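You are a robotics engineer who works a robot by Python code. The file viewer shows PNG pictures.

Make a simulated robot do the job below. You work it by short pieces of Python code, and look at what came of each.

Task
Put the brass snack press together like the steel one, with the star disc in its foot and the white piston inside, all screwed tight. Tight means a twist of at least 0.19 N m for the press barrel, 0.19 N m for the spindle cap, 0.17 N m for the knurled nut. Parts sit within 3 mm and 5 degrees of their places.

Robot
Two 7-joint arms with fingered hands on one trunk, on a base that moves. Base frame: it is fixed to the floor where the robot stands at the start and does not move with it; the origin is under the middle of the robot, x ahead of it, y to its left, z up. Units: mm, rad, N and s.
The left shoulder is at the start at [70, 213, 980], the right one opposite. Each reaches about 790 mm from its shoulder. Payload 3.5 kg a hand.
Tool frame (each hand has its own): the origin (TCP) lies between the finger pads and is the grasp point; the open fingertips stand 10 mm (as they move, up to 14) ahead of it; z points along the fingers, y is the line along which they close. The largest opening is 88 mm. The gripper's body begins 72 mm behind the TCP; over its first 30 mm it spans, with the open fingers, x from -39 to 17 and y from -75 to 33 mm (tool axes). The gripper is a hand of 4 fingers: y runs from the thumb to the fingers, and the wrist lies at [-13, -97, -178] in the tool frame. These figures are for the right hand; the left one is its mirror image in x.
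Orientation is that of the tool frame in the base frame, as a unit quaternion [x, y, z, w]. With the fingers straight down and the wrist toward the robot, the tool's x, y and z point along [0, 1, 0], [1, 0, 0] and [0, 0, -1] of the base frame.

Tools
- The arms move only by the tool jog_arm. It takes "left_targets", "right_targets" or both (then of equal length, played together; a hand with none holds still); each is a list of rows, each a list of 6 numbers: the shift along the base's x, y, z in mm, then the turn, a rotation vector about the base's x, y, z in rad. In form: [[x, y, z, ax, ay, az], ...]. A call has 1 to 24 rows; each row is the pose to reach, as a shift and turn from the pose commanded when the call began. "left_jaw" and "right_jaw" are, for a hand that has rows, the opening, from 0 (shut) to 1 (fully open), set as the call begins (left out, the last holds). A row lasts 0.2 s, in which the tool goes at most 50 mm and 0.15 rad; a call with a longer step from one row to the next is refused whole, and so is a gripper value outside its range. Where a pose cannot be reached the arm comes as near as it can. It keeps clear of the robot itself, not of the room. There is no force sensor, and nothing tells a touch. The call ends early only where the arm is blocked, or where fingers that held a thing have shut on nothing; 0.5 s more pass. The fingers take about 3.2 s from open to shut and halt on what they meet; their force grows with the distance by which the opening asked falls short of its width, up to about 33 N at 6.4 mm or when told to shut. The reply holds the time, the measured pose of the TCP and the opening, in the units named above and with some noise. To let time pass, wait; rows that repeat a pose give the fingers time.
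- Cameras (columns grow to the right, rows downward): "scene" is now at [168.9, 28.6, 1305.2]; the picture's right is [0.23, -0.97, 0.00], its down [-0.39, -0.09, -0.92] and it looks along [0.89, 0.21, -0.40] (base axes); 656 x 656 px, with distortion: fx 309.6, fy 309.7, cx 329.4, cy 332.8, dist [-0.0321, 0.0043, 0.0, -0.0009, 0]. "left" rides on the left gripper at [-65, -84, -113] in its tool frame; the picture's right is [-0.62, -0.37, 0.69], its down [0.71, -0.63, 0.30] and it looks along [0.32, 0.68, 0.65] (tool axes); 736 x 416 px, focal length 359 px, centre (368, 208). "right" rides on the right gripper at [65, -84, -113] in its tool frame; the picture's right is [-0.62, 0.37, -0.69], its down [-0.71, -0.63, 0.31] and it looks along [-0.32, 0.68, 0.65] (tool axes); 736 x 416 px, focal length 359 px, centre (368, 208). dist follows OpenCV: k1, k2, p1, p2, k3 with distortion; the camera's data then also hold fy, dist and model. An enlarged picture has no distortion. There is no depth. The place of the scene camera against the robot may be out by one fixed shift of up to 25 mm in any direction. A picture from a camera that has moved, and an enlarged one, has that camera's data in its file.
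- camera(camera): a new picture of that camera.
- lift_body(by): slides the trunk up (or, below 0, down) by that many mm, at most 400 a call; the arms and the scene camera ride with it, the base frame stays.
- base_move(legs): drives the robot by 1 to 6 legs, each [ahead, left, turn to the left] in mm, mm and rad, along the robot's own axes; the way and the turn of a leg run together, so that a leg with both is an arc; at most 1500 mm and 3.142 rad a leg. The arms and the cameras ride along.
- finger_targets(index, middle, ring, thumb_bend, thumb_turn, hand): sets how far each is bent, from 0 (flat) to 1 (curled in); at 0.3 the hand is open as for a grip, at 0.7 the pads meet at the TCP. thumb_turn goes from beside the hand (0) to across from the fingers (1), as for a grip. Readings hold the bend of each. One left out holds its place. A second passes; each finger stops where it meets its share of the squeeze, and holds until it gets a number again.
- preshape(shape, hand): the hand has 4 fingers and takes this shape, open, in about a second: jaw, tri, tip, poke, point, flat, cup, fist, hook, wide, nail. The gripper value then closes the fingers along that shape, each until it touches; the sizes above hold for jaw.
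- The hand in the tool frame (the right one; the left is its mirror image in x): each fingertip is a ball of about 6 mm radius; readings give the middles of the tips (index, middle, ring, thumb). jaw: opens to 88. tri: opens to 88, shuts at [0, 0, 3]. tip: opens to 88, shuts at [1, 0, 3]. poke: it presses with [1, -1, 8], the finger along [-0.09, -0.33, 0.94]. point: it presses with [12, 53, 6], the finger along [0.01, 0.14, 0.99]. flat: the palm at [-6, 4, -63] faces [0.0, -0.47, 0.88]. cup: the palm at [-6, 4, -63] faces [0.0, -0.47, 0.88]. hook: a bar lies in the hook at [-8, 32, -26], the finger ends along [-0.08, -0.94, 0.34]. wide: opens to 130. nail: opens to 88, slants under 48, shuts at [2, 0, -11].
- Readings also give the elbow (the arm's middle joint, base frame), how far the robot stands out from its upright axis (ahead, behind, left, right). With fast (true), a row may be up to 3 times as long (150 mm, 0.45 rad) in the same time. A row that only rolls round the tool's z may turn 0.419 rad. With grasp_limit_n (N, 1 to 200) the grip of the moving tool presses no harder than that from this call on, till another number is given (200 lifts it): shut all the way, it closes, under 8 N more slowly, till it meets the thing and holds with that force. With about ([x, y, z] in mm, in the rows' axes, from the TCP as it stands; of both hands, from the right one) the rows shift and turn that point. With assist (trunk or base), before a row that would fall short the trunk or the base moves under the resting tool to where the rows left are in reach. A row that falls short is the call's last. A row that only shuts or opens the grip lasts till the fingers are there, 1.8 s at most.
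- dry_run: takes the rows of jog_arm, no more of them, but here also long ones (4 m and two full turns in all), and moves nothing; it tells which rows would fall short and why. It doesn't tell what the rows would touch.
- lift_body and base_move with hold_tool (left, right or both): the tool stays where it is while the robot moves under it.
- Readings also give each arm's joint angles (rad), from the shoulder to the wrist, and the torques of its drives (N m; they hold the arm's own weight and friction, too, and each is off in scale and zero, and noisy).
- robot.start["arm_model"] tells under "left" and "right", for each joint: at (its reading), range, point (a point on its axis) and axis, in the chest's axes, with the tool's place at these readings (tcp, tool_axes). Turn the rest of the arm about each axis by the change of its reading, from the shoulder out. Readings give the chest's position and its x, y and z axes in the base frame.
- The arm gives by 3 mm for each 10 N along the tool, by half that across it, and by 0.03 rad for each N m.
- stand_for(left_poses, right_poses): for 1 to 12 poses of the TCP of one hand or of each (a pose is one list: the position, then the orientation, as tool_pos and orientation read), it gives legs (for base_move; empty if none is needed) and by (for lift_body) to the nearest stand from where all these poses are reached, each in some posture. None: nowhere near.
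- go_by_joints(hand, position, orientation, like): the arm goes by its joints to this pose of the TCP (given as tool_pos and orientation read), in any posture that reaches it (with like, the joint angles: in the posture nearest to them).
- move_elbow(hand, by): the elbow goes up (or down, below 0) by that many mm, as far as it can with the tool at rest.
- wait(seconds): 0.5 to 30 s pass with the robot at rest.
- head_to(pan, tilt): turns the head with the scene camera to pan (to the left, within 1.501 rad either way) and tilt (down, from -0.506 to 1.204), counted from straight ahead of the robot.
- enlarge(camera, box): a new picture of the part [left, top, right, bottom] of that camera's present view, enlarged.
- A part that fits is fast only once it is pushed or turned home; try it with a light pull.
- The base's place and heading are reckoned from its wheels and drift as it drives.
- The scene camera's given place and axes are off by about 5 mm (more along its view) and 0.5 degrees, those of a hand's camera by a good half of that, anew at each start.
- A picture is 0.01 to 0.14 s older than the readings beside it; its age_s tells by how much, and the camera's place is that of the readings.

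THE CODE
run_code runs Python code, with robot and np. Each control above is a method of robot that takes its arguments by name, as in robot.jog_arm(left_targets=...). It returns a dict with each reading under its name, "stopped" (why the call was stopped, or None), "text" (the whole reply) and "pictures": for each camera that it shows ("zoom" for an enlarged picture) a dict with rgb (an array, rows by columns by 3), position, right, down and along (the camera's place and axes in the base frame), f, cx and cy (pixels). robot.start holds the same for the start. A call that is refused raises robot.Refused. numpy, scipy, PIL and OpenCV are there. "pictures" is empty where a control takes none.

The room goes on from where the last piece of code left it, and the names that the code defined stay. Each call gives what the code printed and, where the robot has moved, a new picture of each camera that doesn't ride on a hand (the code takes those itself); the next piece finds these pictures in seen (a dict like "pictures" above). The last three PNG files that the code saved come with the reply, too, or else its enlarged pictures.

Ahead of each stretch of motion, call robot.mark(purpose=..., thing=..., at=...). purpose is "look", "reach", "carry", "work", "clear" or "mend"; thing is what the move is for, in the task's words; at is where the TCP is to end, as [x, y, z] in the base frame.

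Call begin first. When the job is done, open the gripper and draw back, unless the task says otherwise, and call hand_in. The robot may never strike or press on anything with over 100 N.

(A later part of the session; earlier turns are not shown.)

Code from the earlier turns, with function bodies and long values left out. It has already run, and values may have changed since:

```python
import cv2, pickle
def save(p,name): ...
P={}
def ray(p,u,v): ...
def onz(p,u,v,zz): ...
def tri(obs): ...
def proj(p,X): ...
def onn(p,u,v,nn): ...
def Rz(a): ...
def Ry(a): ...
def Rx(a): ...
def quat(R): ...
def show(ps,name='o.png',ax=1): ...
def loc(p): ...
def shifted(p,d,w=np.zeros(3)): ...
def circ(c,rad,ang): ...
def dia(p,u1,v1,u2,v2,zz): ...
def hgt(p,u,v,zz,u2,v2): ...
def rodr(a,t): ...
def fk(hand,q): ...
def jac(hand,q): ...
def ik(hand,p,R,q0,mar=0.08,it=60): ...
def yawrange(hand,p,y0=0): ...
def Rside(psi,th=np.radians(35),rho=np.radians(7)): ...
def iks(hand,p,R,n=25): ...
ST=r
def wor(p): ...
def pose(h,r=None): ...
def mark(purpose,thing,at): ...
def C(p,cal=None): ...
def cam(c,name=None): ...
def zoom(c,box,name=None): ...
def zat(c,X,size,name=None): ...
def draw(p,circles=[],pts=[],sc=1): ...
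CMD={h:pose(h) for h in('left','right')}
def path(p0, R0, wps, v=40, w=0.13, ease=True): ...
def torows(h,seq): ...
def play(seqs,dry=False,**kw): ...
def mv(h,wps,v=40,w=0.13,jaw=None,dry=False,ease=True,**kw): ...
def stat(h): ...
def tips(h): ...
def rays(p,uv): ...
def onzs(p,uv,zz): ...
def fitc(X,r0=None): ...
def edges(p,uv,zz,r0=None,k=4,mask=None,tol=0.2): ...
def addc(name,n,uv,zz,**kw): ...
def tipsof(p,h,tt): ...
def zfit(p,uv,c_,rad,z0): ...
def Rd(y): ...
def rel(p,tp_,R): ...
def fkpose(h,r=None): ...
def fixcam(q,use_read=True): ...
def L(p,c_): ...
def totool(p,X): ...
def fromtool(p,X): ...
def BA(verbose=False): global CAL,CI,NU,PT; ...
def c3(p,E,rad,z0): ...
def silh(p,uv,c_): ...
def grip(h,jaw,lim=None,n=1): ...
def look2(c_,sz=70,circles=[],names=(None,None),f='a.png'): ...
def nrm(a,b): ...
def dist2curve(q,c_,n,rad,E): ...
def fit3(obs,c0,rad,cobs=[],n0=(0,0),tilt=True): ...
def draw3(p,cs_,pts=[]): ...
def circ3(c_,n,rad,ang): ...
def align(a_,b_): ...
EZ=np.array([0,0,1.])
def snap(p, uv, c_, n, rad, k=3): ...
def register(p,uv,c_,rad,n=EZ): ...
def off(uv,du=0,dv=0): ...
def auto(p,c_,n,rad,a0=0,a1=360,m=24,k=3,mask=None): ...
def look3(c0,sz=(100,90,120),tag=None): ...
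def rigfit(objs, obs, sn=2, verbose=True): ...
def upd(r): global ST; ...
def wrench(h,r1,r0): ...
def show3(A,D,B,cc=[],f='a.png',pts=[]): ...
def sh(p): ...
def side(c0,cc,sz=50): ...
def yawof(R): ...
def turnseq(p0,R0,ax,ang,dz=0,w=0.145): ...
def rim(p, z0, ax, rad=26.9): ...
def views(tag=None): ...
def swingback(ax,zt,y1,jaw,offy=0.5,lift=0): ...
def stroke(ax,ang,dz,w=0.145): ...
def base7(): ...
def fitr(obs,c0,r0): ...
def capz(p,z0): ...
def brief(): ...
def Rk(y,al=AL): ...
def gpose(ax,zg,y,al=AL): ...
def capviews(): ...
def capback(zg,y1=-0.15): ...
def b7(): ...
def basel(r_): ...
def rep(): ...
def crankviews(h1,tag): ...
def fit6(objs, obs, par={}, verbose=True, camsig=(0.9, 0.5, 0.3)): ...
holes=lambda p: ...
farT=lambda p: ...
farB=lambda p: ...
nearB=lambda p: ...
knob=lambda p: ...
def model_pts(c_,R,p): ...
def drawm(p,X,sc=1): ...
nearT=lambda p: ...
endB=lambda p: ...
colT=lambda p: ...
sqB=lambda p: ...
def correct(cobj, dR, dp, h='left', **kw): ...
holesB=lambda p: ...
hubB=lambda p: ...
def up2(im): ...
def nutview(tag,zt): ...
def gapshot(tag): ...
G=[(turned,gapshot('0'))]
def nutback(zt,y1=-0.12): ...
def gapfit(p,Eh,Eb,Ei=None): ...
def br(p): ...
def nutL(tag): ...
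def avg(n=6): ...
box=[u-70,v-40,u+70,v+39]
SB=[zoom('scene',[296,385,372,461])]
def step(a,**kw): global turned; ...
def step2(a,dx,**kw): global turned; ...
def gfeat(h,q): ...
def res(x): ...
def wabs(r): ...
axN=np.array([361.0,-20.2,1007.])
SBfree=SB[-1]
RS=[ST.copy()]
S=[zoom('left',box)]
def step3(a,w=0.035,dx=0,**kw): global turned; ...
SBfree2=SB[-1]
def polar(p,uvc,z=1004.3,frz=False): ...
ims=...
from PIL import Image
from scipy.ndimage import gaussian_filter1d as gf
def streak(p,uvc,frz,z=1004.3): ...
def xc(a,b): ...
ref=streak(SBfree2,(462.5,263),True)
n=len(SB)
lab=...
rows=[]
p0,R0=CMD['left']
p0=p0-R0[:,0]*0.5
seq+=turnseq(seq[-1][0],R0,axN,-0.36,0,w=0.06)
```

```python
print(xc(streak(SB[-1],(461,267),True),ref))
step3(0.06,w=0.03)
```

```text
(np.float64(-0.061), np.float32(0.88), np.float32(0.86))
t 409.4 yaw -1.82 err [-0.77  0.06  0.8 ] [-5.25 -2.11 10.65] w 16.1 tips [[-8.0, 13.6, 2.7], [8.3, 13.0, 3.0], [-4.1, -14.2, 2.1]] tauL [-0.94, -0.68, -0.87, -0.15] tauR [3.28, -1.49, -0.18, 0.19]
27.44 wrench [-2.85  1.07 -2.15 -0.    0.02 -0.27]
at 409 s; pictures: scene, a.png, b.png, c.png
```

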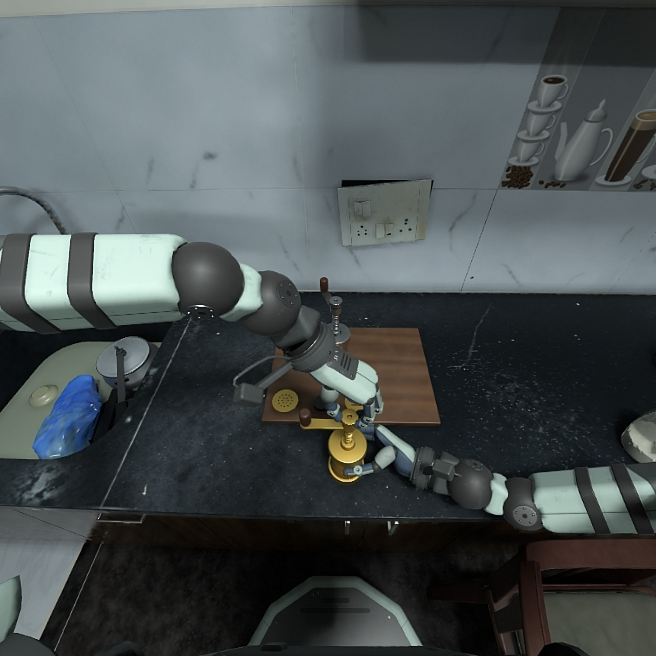

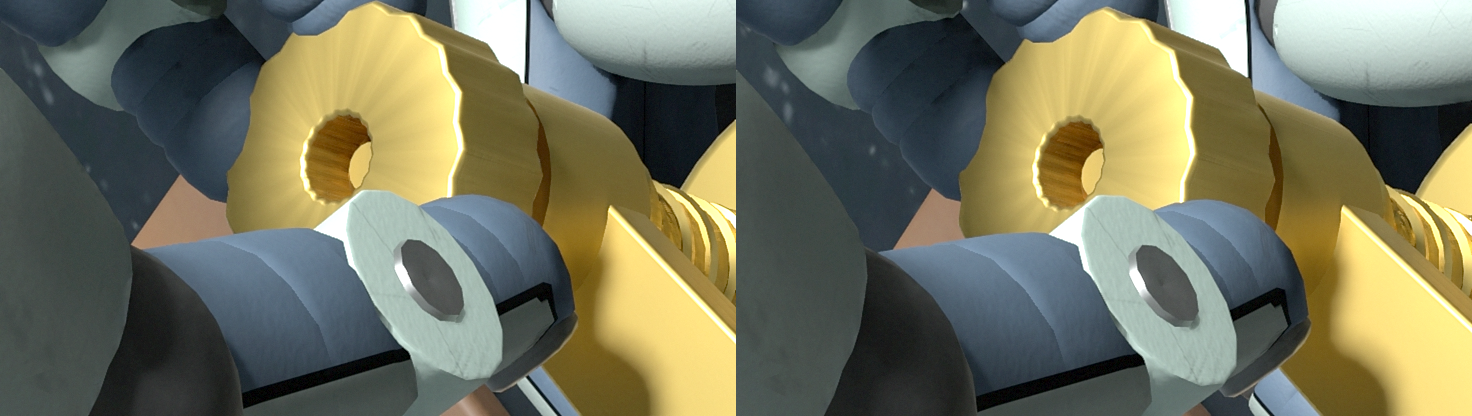

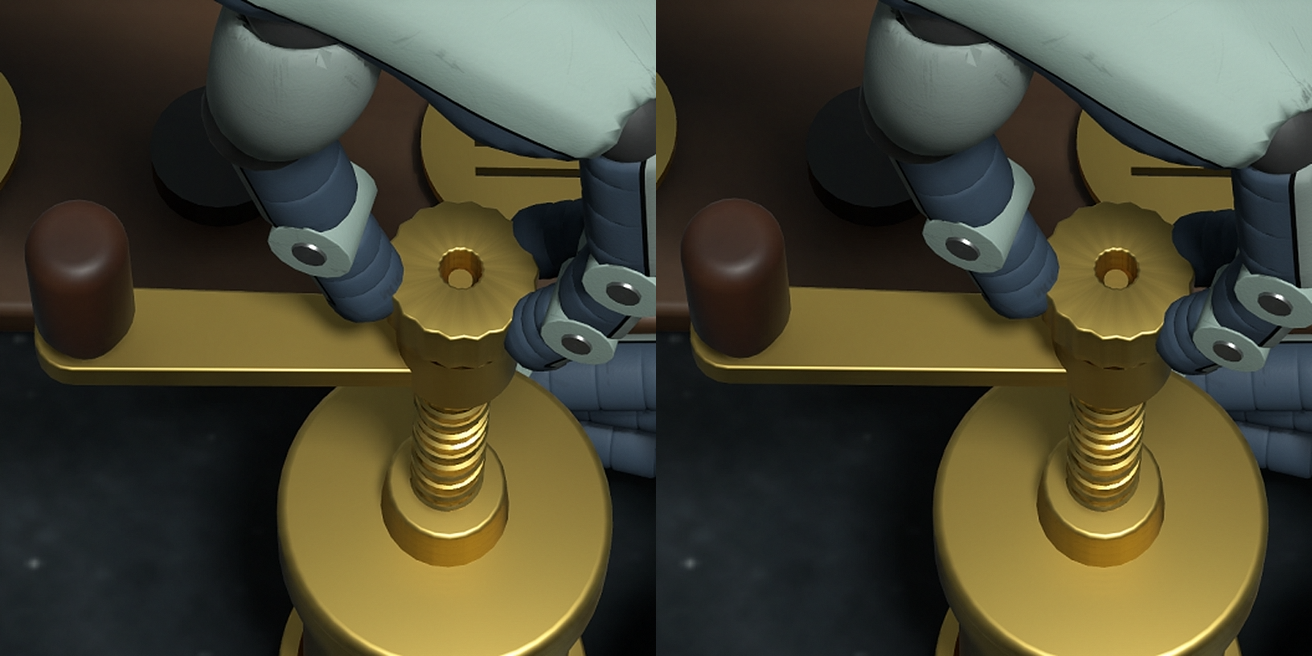

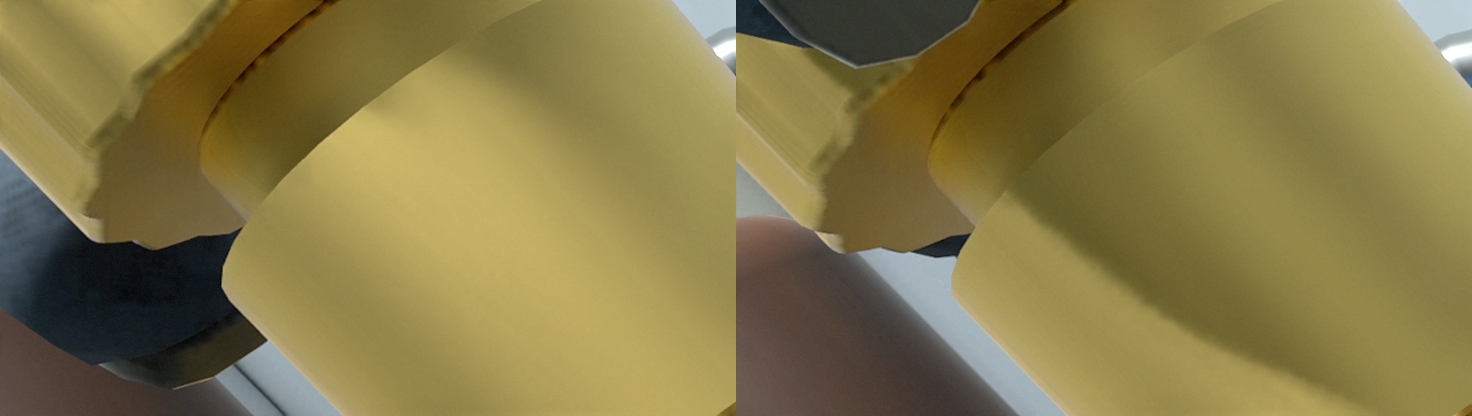

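```python
print(xc(streak(SB[-1],(461,267),True),ref))
step3(0.12,w=0.04)
print(xc(streak(SB[-1],(461,265),True),ref))
```

```text
(np.float64(0.24), np.float32(0.82), np.float32(0.82))
t 410.5 yaw -1.94 err [-0.9  -1.27  0.9 ] [-6.26 -3.58 13.53] w 15.6 tips [[-7.0, 13.8, 2.8], [7.6, 14.2, 3.3], [-3.1, -13.3, 1.6]] tauL [-2.3, -0.76, -0.53, -0.3] tauR [3.49, -1.51, -0.21, 0.15]
27.56 wrench [-0.44  0.34 -2.    0.02  0.03 -0.39]
(np.float64(-0.244), np.float32(0.74), np.float32(0.72))
at 410 s; pictures: scene, a.png, b.png, c.png
```

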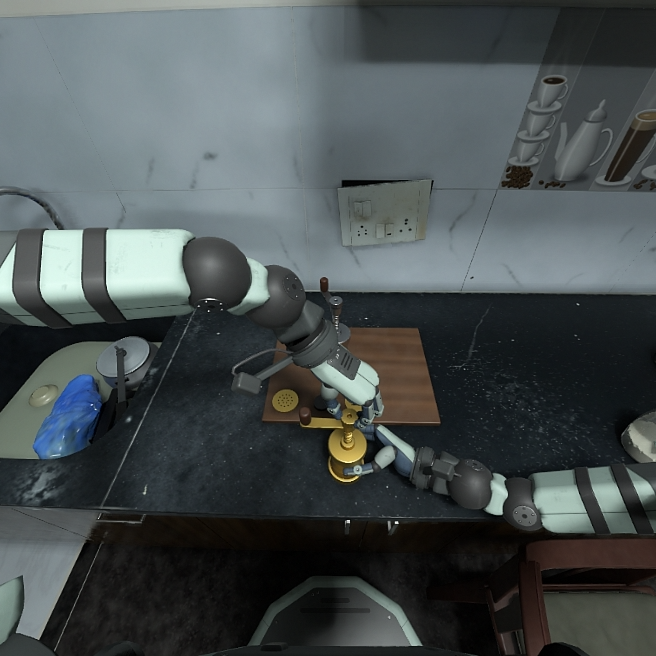

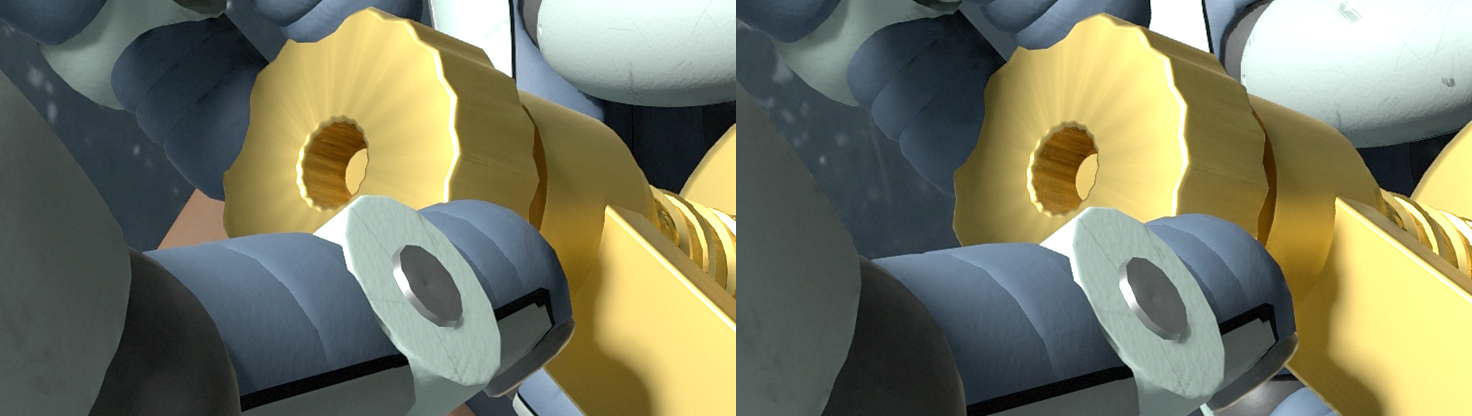

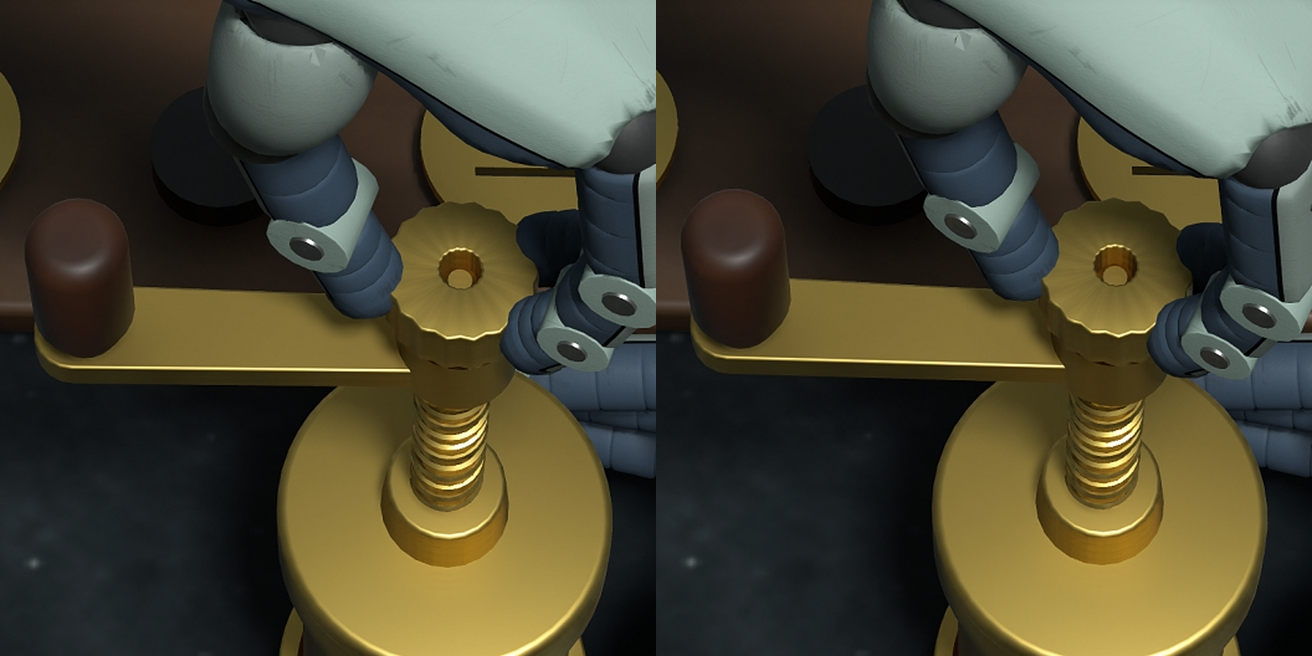

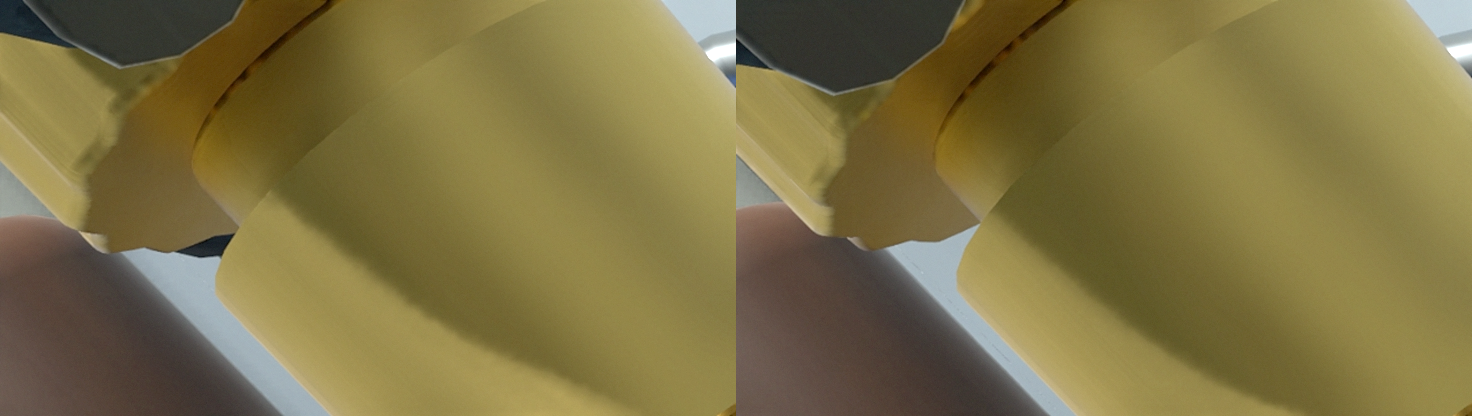

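```python
p0,R0=CMD['left'];p2=np.array([362,60,1062.])
mark('clear','knurled nut',p2)
seq=[(p0,R0),(p0+[0,0,0.1],R0),(p0+[0,0,0.3],R0),(p0+[0,0,1],R0)]+path(p0+[0,0,1],R0,[(p0+[0,0,36],R0,15),(p2,Rd(-1.6),32)],v=30,w=0.12)
play({'left':seq},left_jaw=50/88);brief();print(wabs(ST))
SB.append(zoom('scene',[296,385,372,461]));print(xc(streak(SB[-1],(462,263),True),ref))
D=zoom('right',[40,0,260,124],'rEnd');D0=cam('right')
show([SBfree2['rgb'],SB[-1]['rgb']],'a.png');show([br(D),br(D0)],'b.png');stat('right')
```

```text
t 415.0 yaw -1.6 err [-0.13 -0.36  0.8 ] [ 1.92 -0.58 -0.5 ] w 50.3 tips [[-8.4, 31.0, 4.1], [8.2, 30.4, 3.4], [0.1, -32.1, 4.1]] tauL [-3.62, -0.92, 0.03, 0.01] tauR [4.06, -1.23, -0.35, 0.17]
[ 0.18 -1.2  -1.16  0.01  0.02  0.03]
(np.float64(3.124), np.float32(0.69), np.float32(0.64))
right t 415.0 p [359.85 -16.31 876.4 ] err [-2.75 -0.58  0.9 ] rot err mrad [ 2.64 -4.56 -7.5 ] w 40.5 bend [0.51, 0.49, 0.48, 0.55, 1.0]
   tips [[4.7, 27.2, 3.0], [-8.7, 29.4, 2.1], [-22.9, 30.9, 0.6], [0.5, -30.1, 3.5]] q [1.203, 0.958, 0.935, 2.115, -0.562, -0.068, -0.67] tau [8.33, 0.48, 3.36, 4.06, -1.23, -0.35, 0.17]
at 415 s; pictures: scene, a.png, b.png
```

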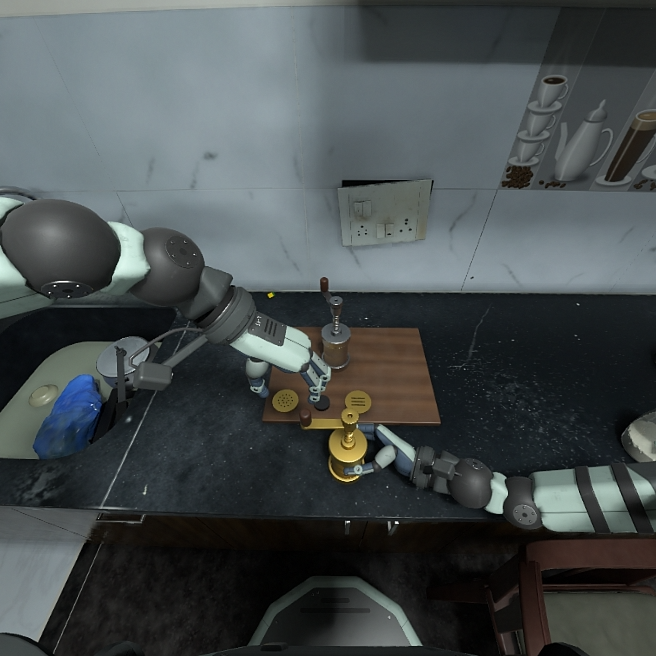

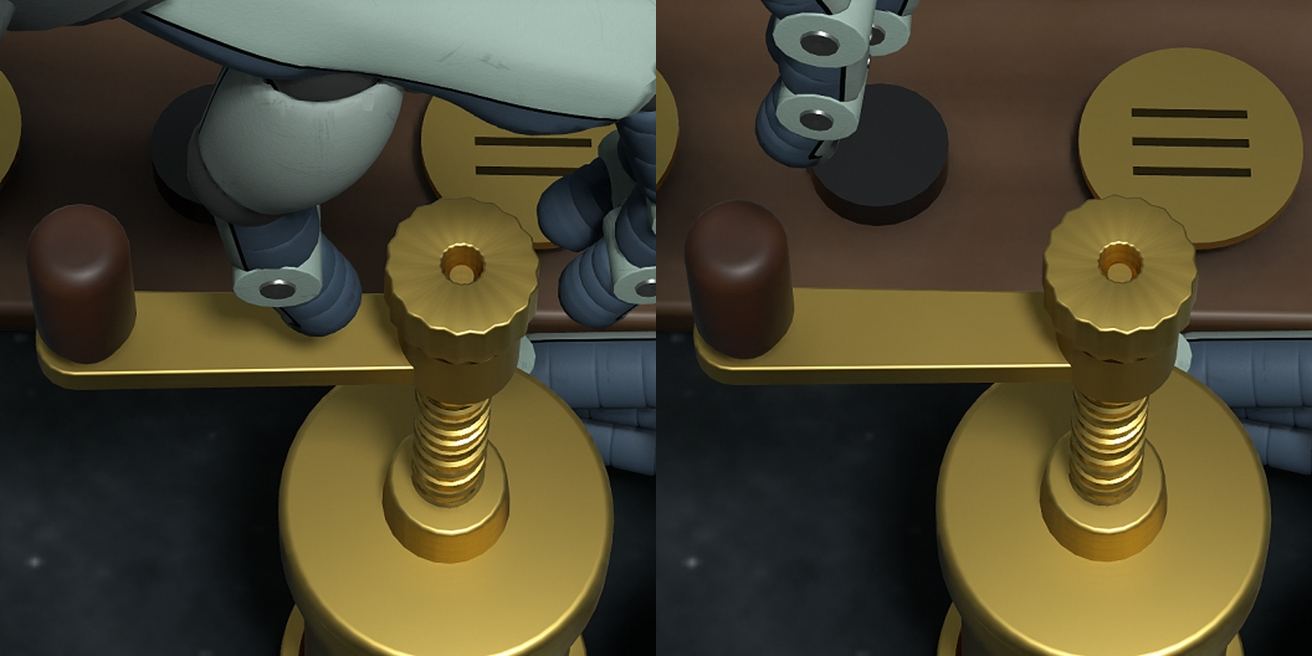

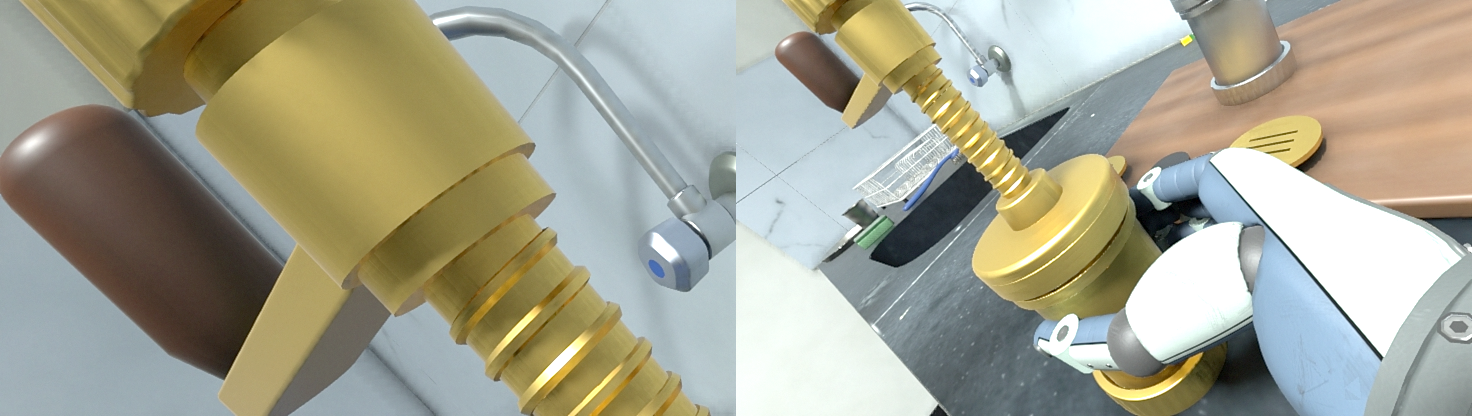

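```python
p0,R0=CMD['right'];b=Rz(1.8)@np.array([-1.,0,0])
pe=p0+b*150+[0,0,70]
sr=[(p0+[-0.5*k,-0.1*k,0.4*k],R0) for k in range(1,6)]
sr+=path(sr[-1][0],R0,[(p0+b*20+[-2,0,2.5],R0,10),(p0+b*70+[-2,0,8],R0,25),(pe,R0,35)],v=30)
pl,Rl=CMD['left'];ple=np.array([350,190,1075.])
sl=path(pl,Rl,[(ple,Rd(-1.2))],v=16,w=0.06)
play({'right':sr,'left':sl},dry=True)
mark('clear','press barrel',pe)
play({'right':sr,'left':sl},right_jaw=78/88);stat('right');brief()
F=zoom('scene',[280,385,390,495]);M=zoom('scene',[285,270,390,375]);Rr=cam('right');Ll=cam('left')
show([F['rgb'],M['rgb']],'a.png');show([up2(Rr['rgb'])],'b.png');show([up2(Ll['rgb'])],'c.png')
```

```text
every row is in reach
left fingertips at the last pose, as now bent (base frame): [[726.0, 687.0, 1071.0], [736.0, 700.0, 1072.0], [714.0, 733.0, 1122.0], [681.0, 731.0, 1072.0]]
right fingertips at the last pose, as now bent (base frame): [[947.0, 459.0, 950.0], [949.0, 459.0, 936.0], [953.0, 456.0, 922.0], [907.0, 419.0, 949.0]]
right t 418.1 p [ 393.26 -161.65  946.6 ] err [-3.42  0.16  1.1 ] rot err mrad [ 0.58  1.05 -4.67] w 79.2 bend [0.34, 0.35, 0.34, 0.33, 0.98]
   tips [[5.2, 45.4, 2.8], [-9.2, 45.4, 2.9], [-23.3, 45.6, 0.3], [-0.2, -45.6, 2.9]] q [1.574, 1.424, 0.908, 2.072, -0.251, -0.515, -0.454] tau [6.82, -0.4, 4.31, 2.6, -1.28, -0.32, 0.01]
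t 418.1 yaw -1.2 err [-0.76  0.12 -0.  ] [-5.6   4.55  2.97] w 50.3 tips [[-8.4, 31.0, 4.1], [8.2, 30.4, 3.4], [0.1, -32.1, 4.1]] tauL [-3.46, -0.84, -0.02, 0.0] tauR [2.6, -1.28, -0.32, 0.01]
at 418 s; pictures: scene, a.png, b.png, c.png
```

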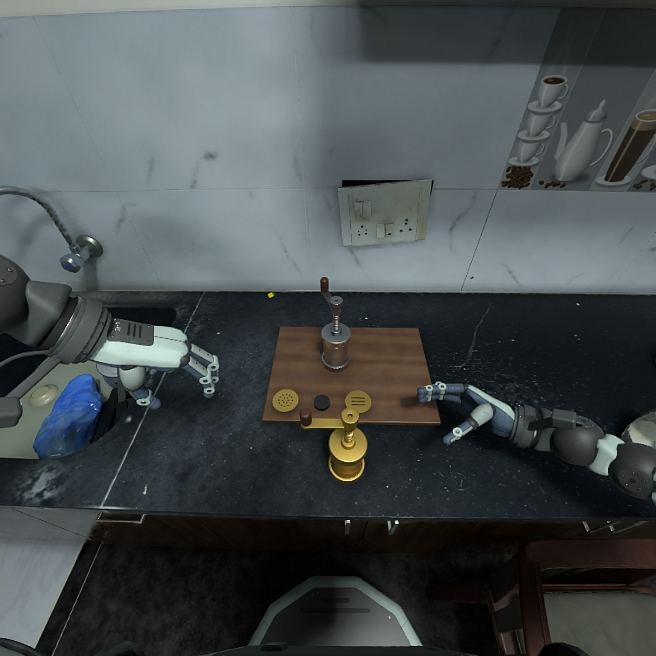

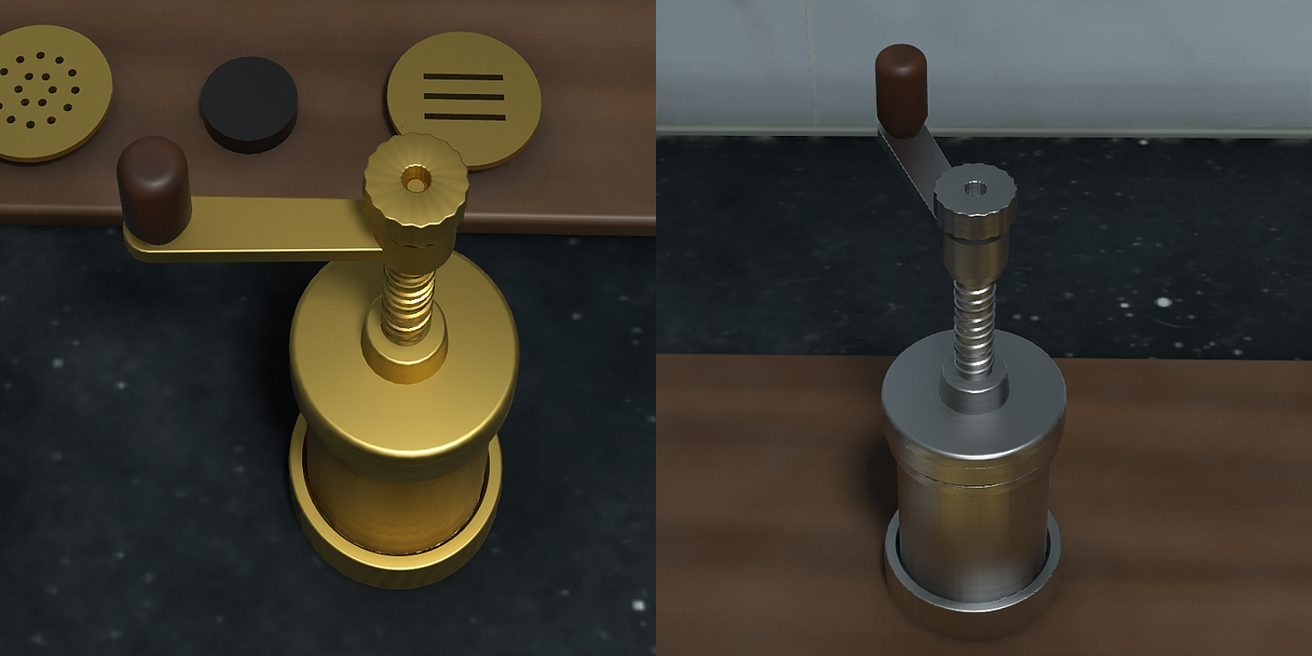

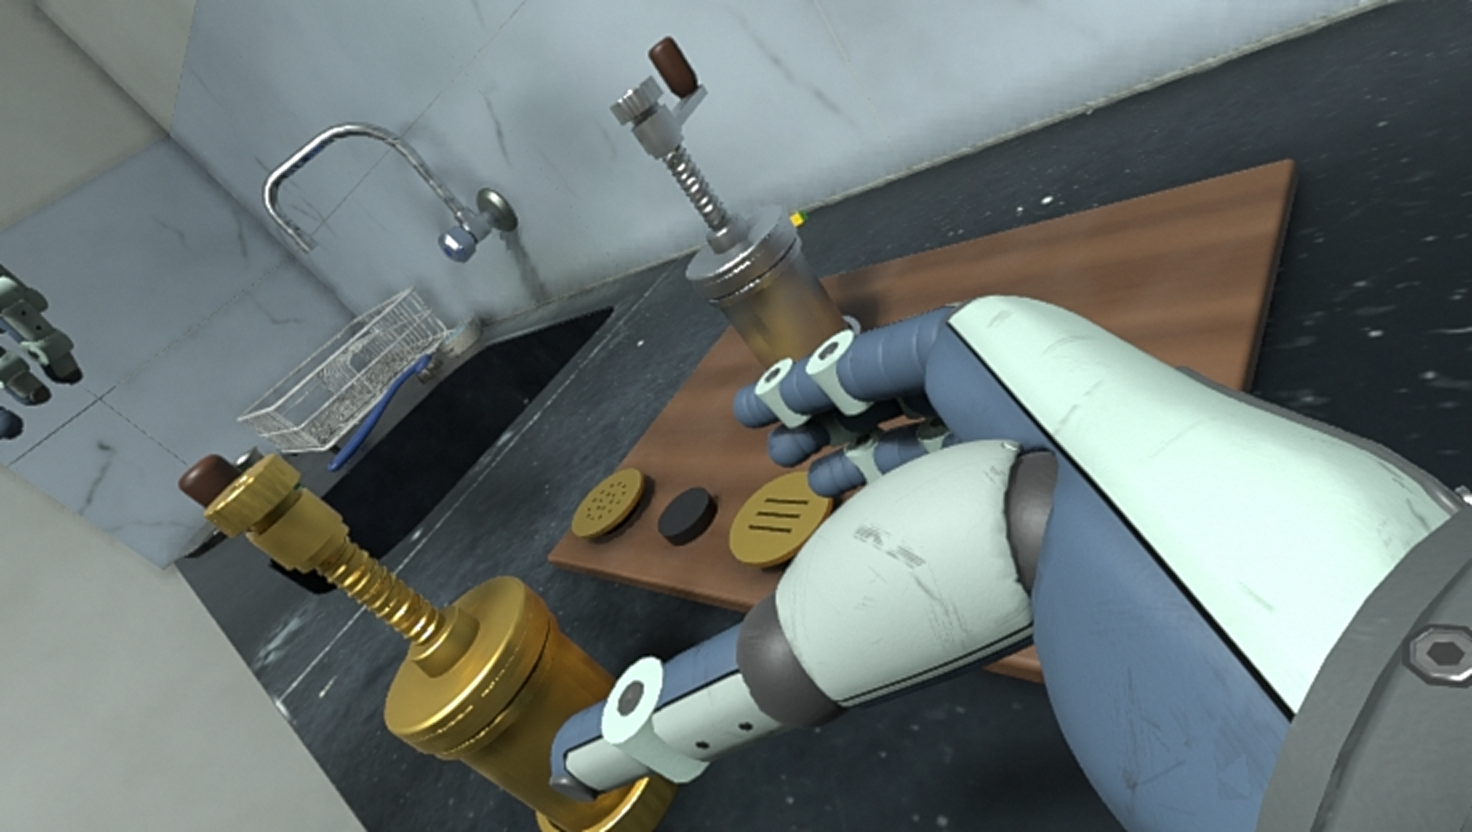

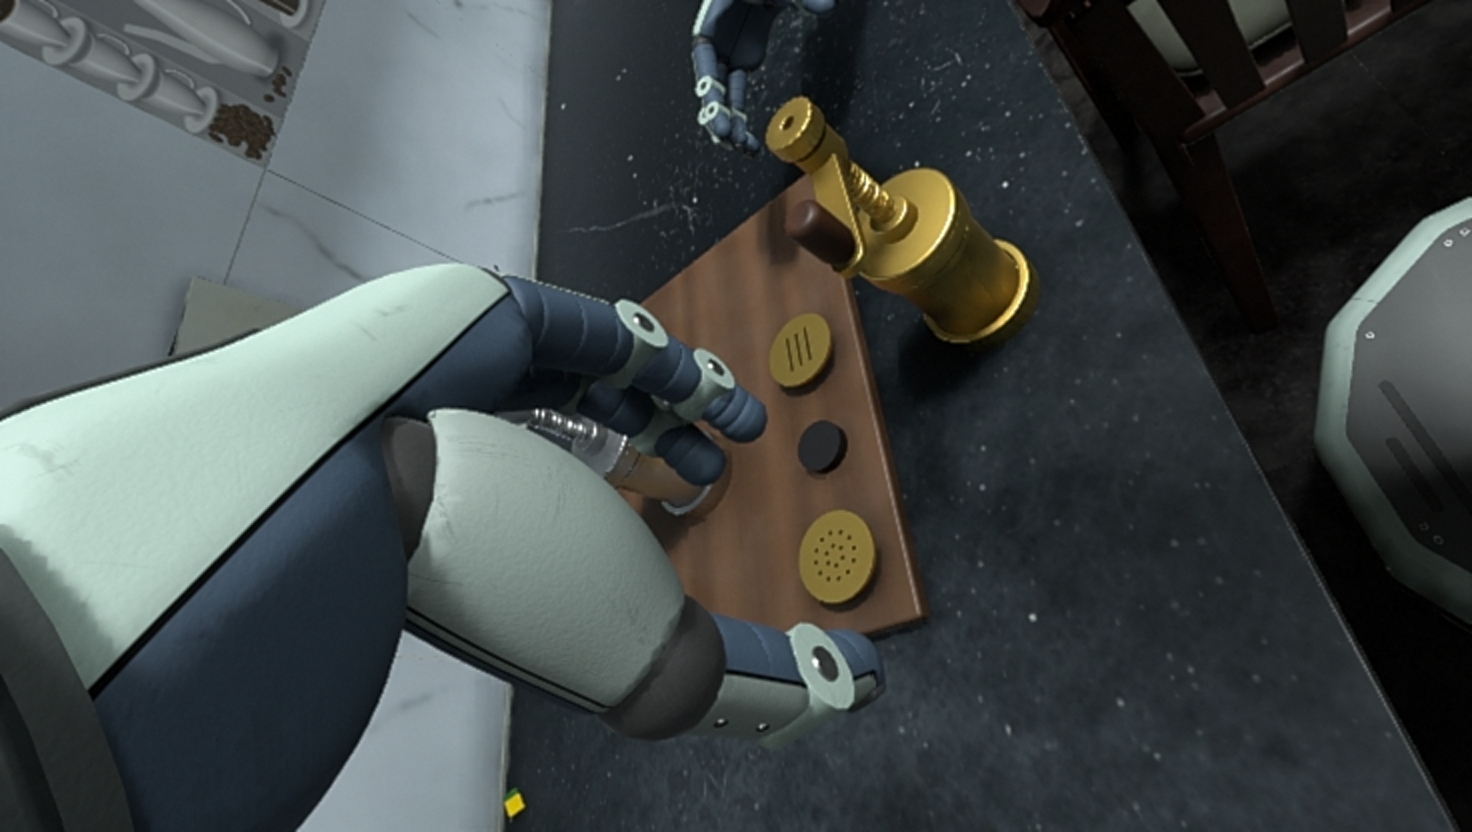

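```python
bn=tri([(C(F),416,178),(C(Ll),394,61)]);print('brass nut top',bn)
R1=zat('right',[361,-21,950],130);R2=zat('right',[599,-5,962],130)
sn=onzs(C(M),np.array([[319.,188]]),bn[0][2]+12)[0]
cb=bn[0]
# steel axis from two views
sn2=tri([(C(M),319,188),(C(Rr),315,47)]);print('steel nut top',sn2)
def model(c): return [(c,EZ,12),(c-[0,0,10],EZ,12),(c-[0,0,13.5],EZ,10.5),(c-[0,0,27.5],EZ,10.5),(c-[0,0,100.5],EZ,30),(c-[0,0,167],EZ,32)]
show([draw3(F,model(cb)),draw3(M,model(sn2[0]))],'a.png')
show([draw3(R1,model(cb)),draw3(R2,model(sn2[0]))],'b.png')
q=C(sh(P['sRelb']));e=onzs(q,np.array([[292,334.],[369,331]]),991.5);print('square az',np.degrees(np.arctan2(*(e[0]-e[1])[[1,0]])))
e=onzs(C(F),np.array([[150,249.],[380,249]]),983);print('crank az front',np.degrees(np.arctan2(*(e[0]-e[1])[[1,0]])))
e=onzs(C(F),np.array([[192,197.],[362,200]]),983);print('crank az back',np.degrees(np.arctan2(*(e[0]-e[1])[[1,0]])))
print({k:v for k,v in PT.items()})
```

```text
brass nut top (array([ 361.05,  -22.1 , 1005.7 ]), [0.3, 0.3])
steel nut top (array([ 596.91,   -4.02, 1016.07]), [2.2, 2.2])
square az 92.3106324058005
crank az front 89.92233605479562
crank az back 88.7954403511853
{'holes': array([486.3 ,  99.89, 843.48]), 'nut': array([659.71, 114.84, 845.39]), 'spot': array([ 869.01, -398.6 ,  871.91]), 'sq': array([667.35,  75.92, 845.56]), 'star': array([486.11,  28.46, 843.72]), 'star2': array([354.41, -20.77, 826.83]), 'steel': array([ 599.04,   -5.06, 1016.62])}
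at 418 s; pictures: a.png, b.png
```

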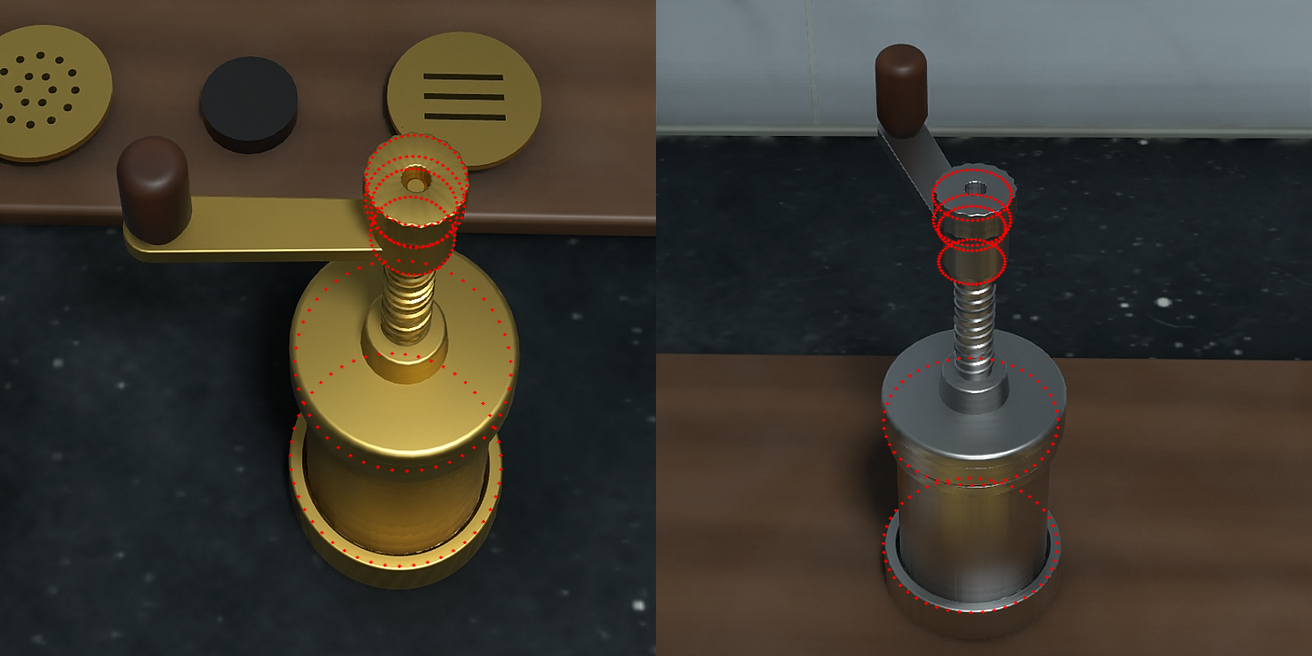

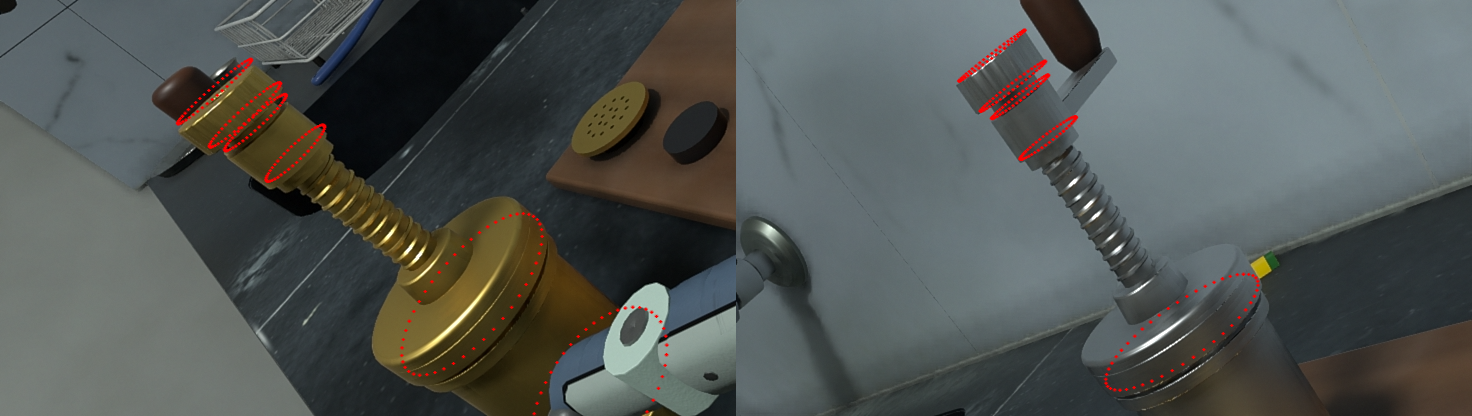

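Request:
hand_in()

```text
Handed in.
```

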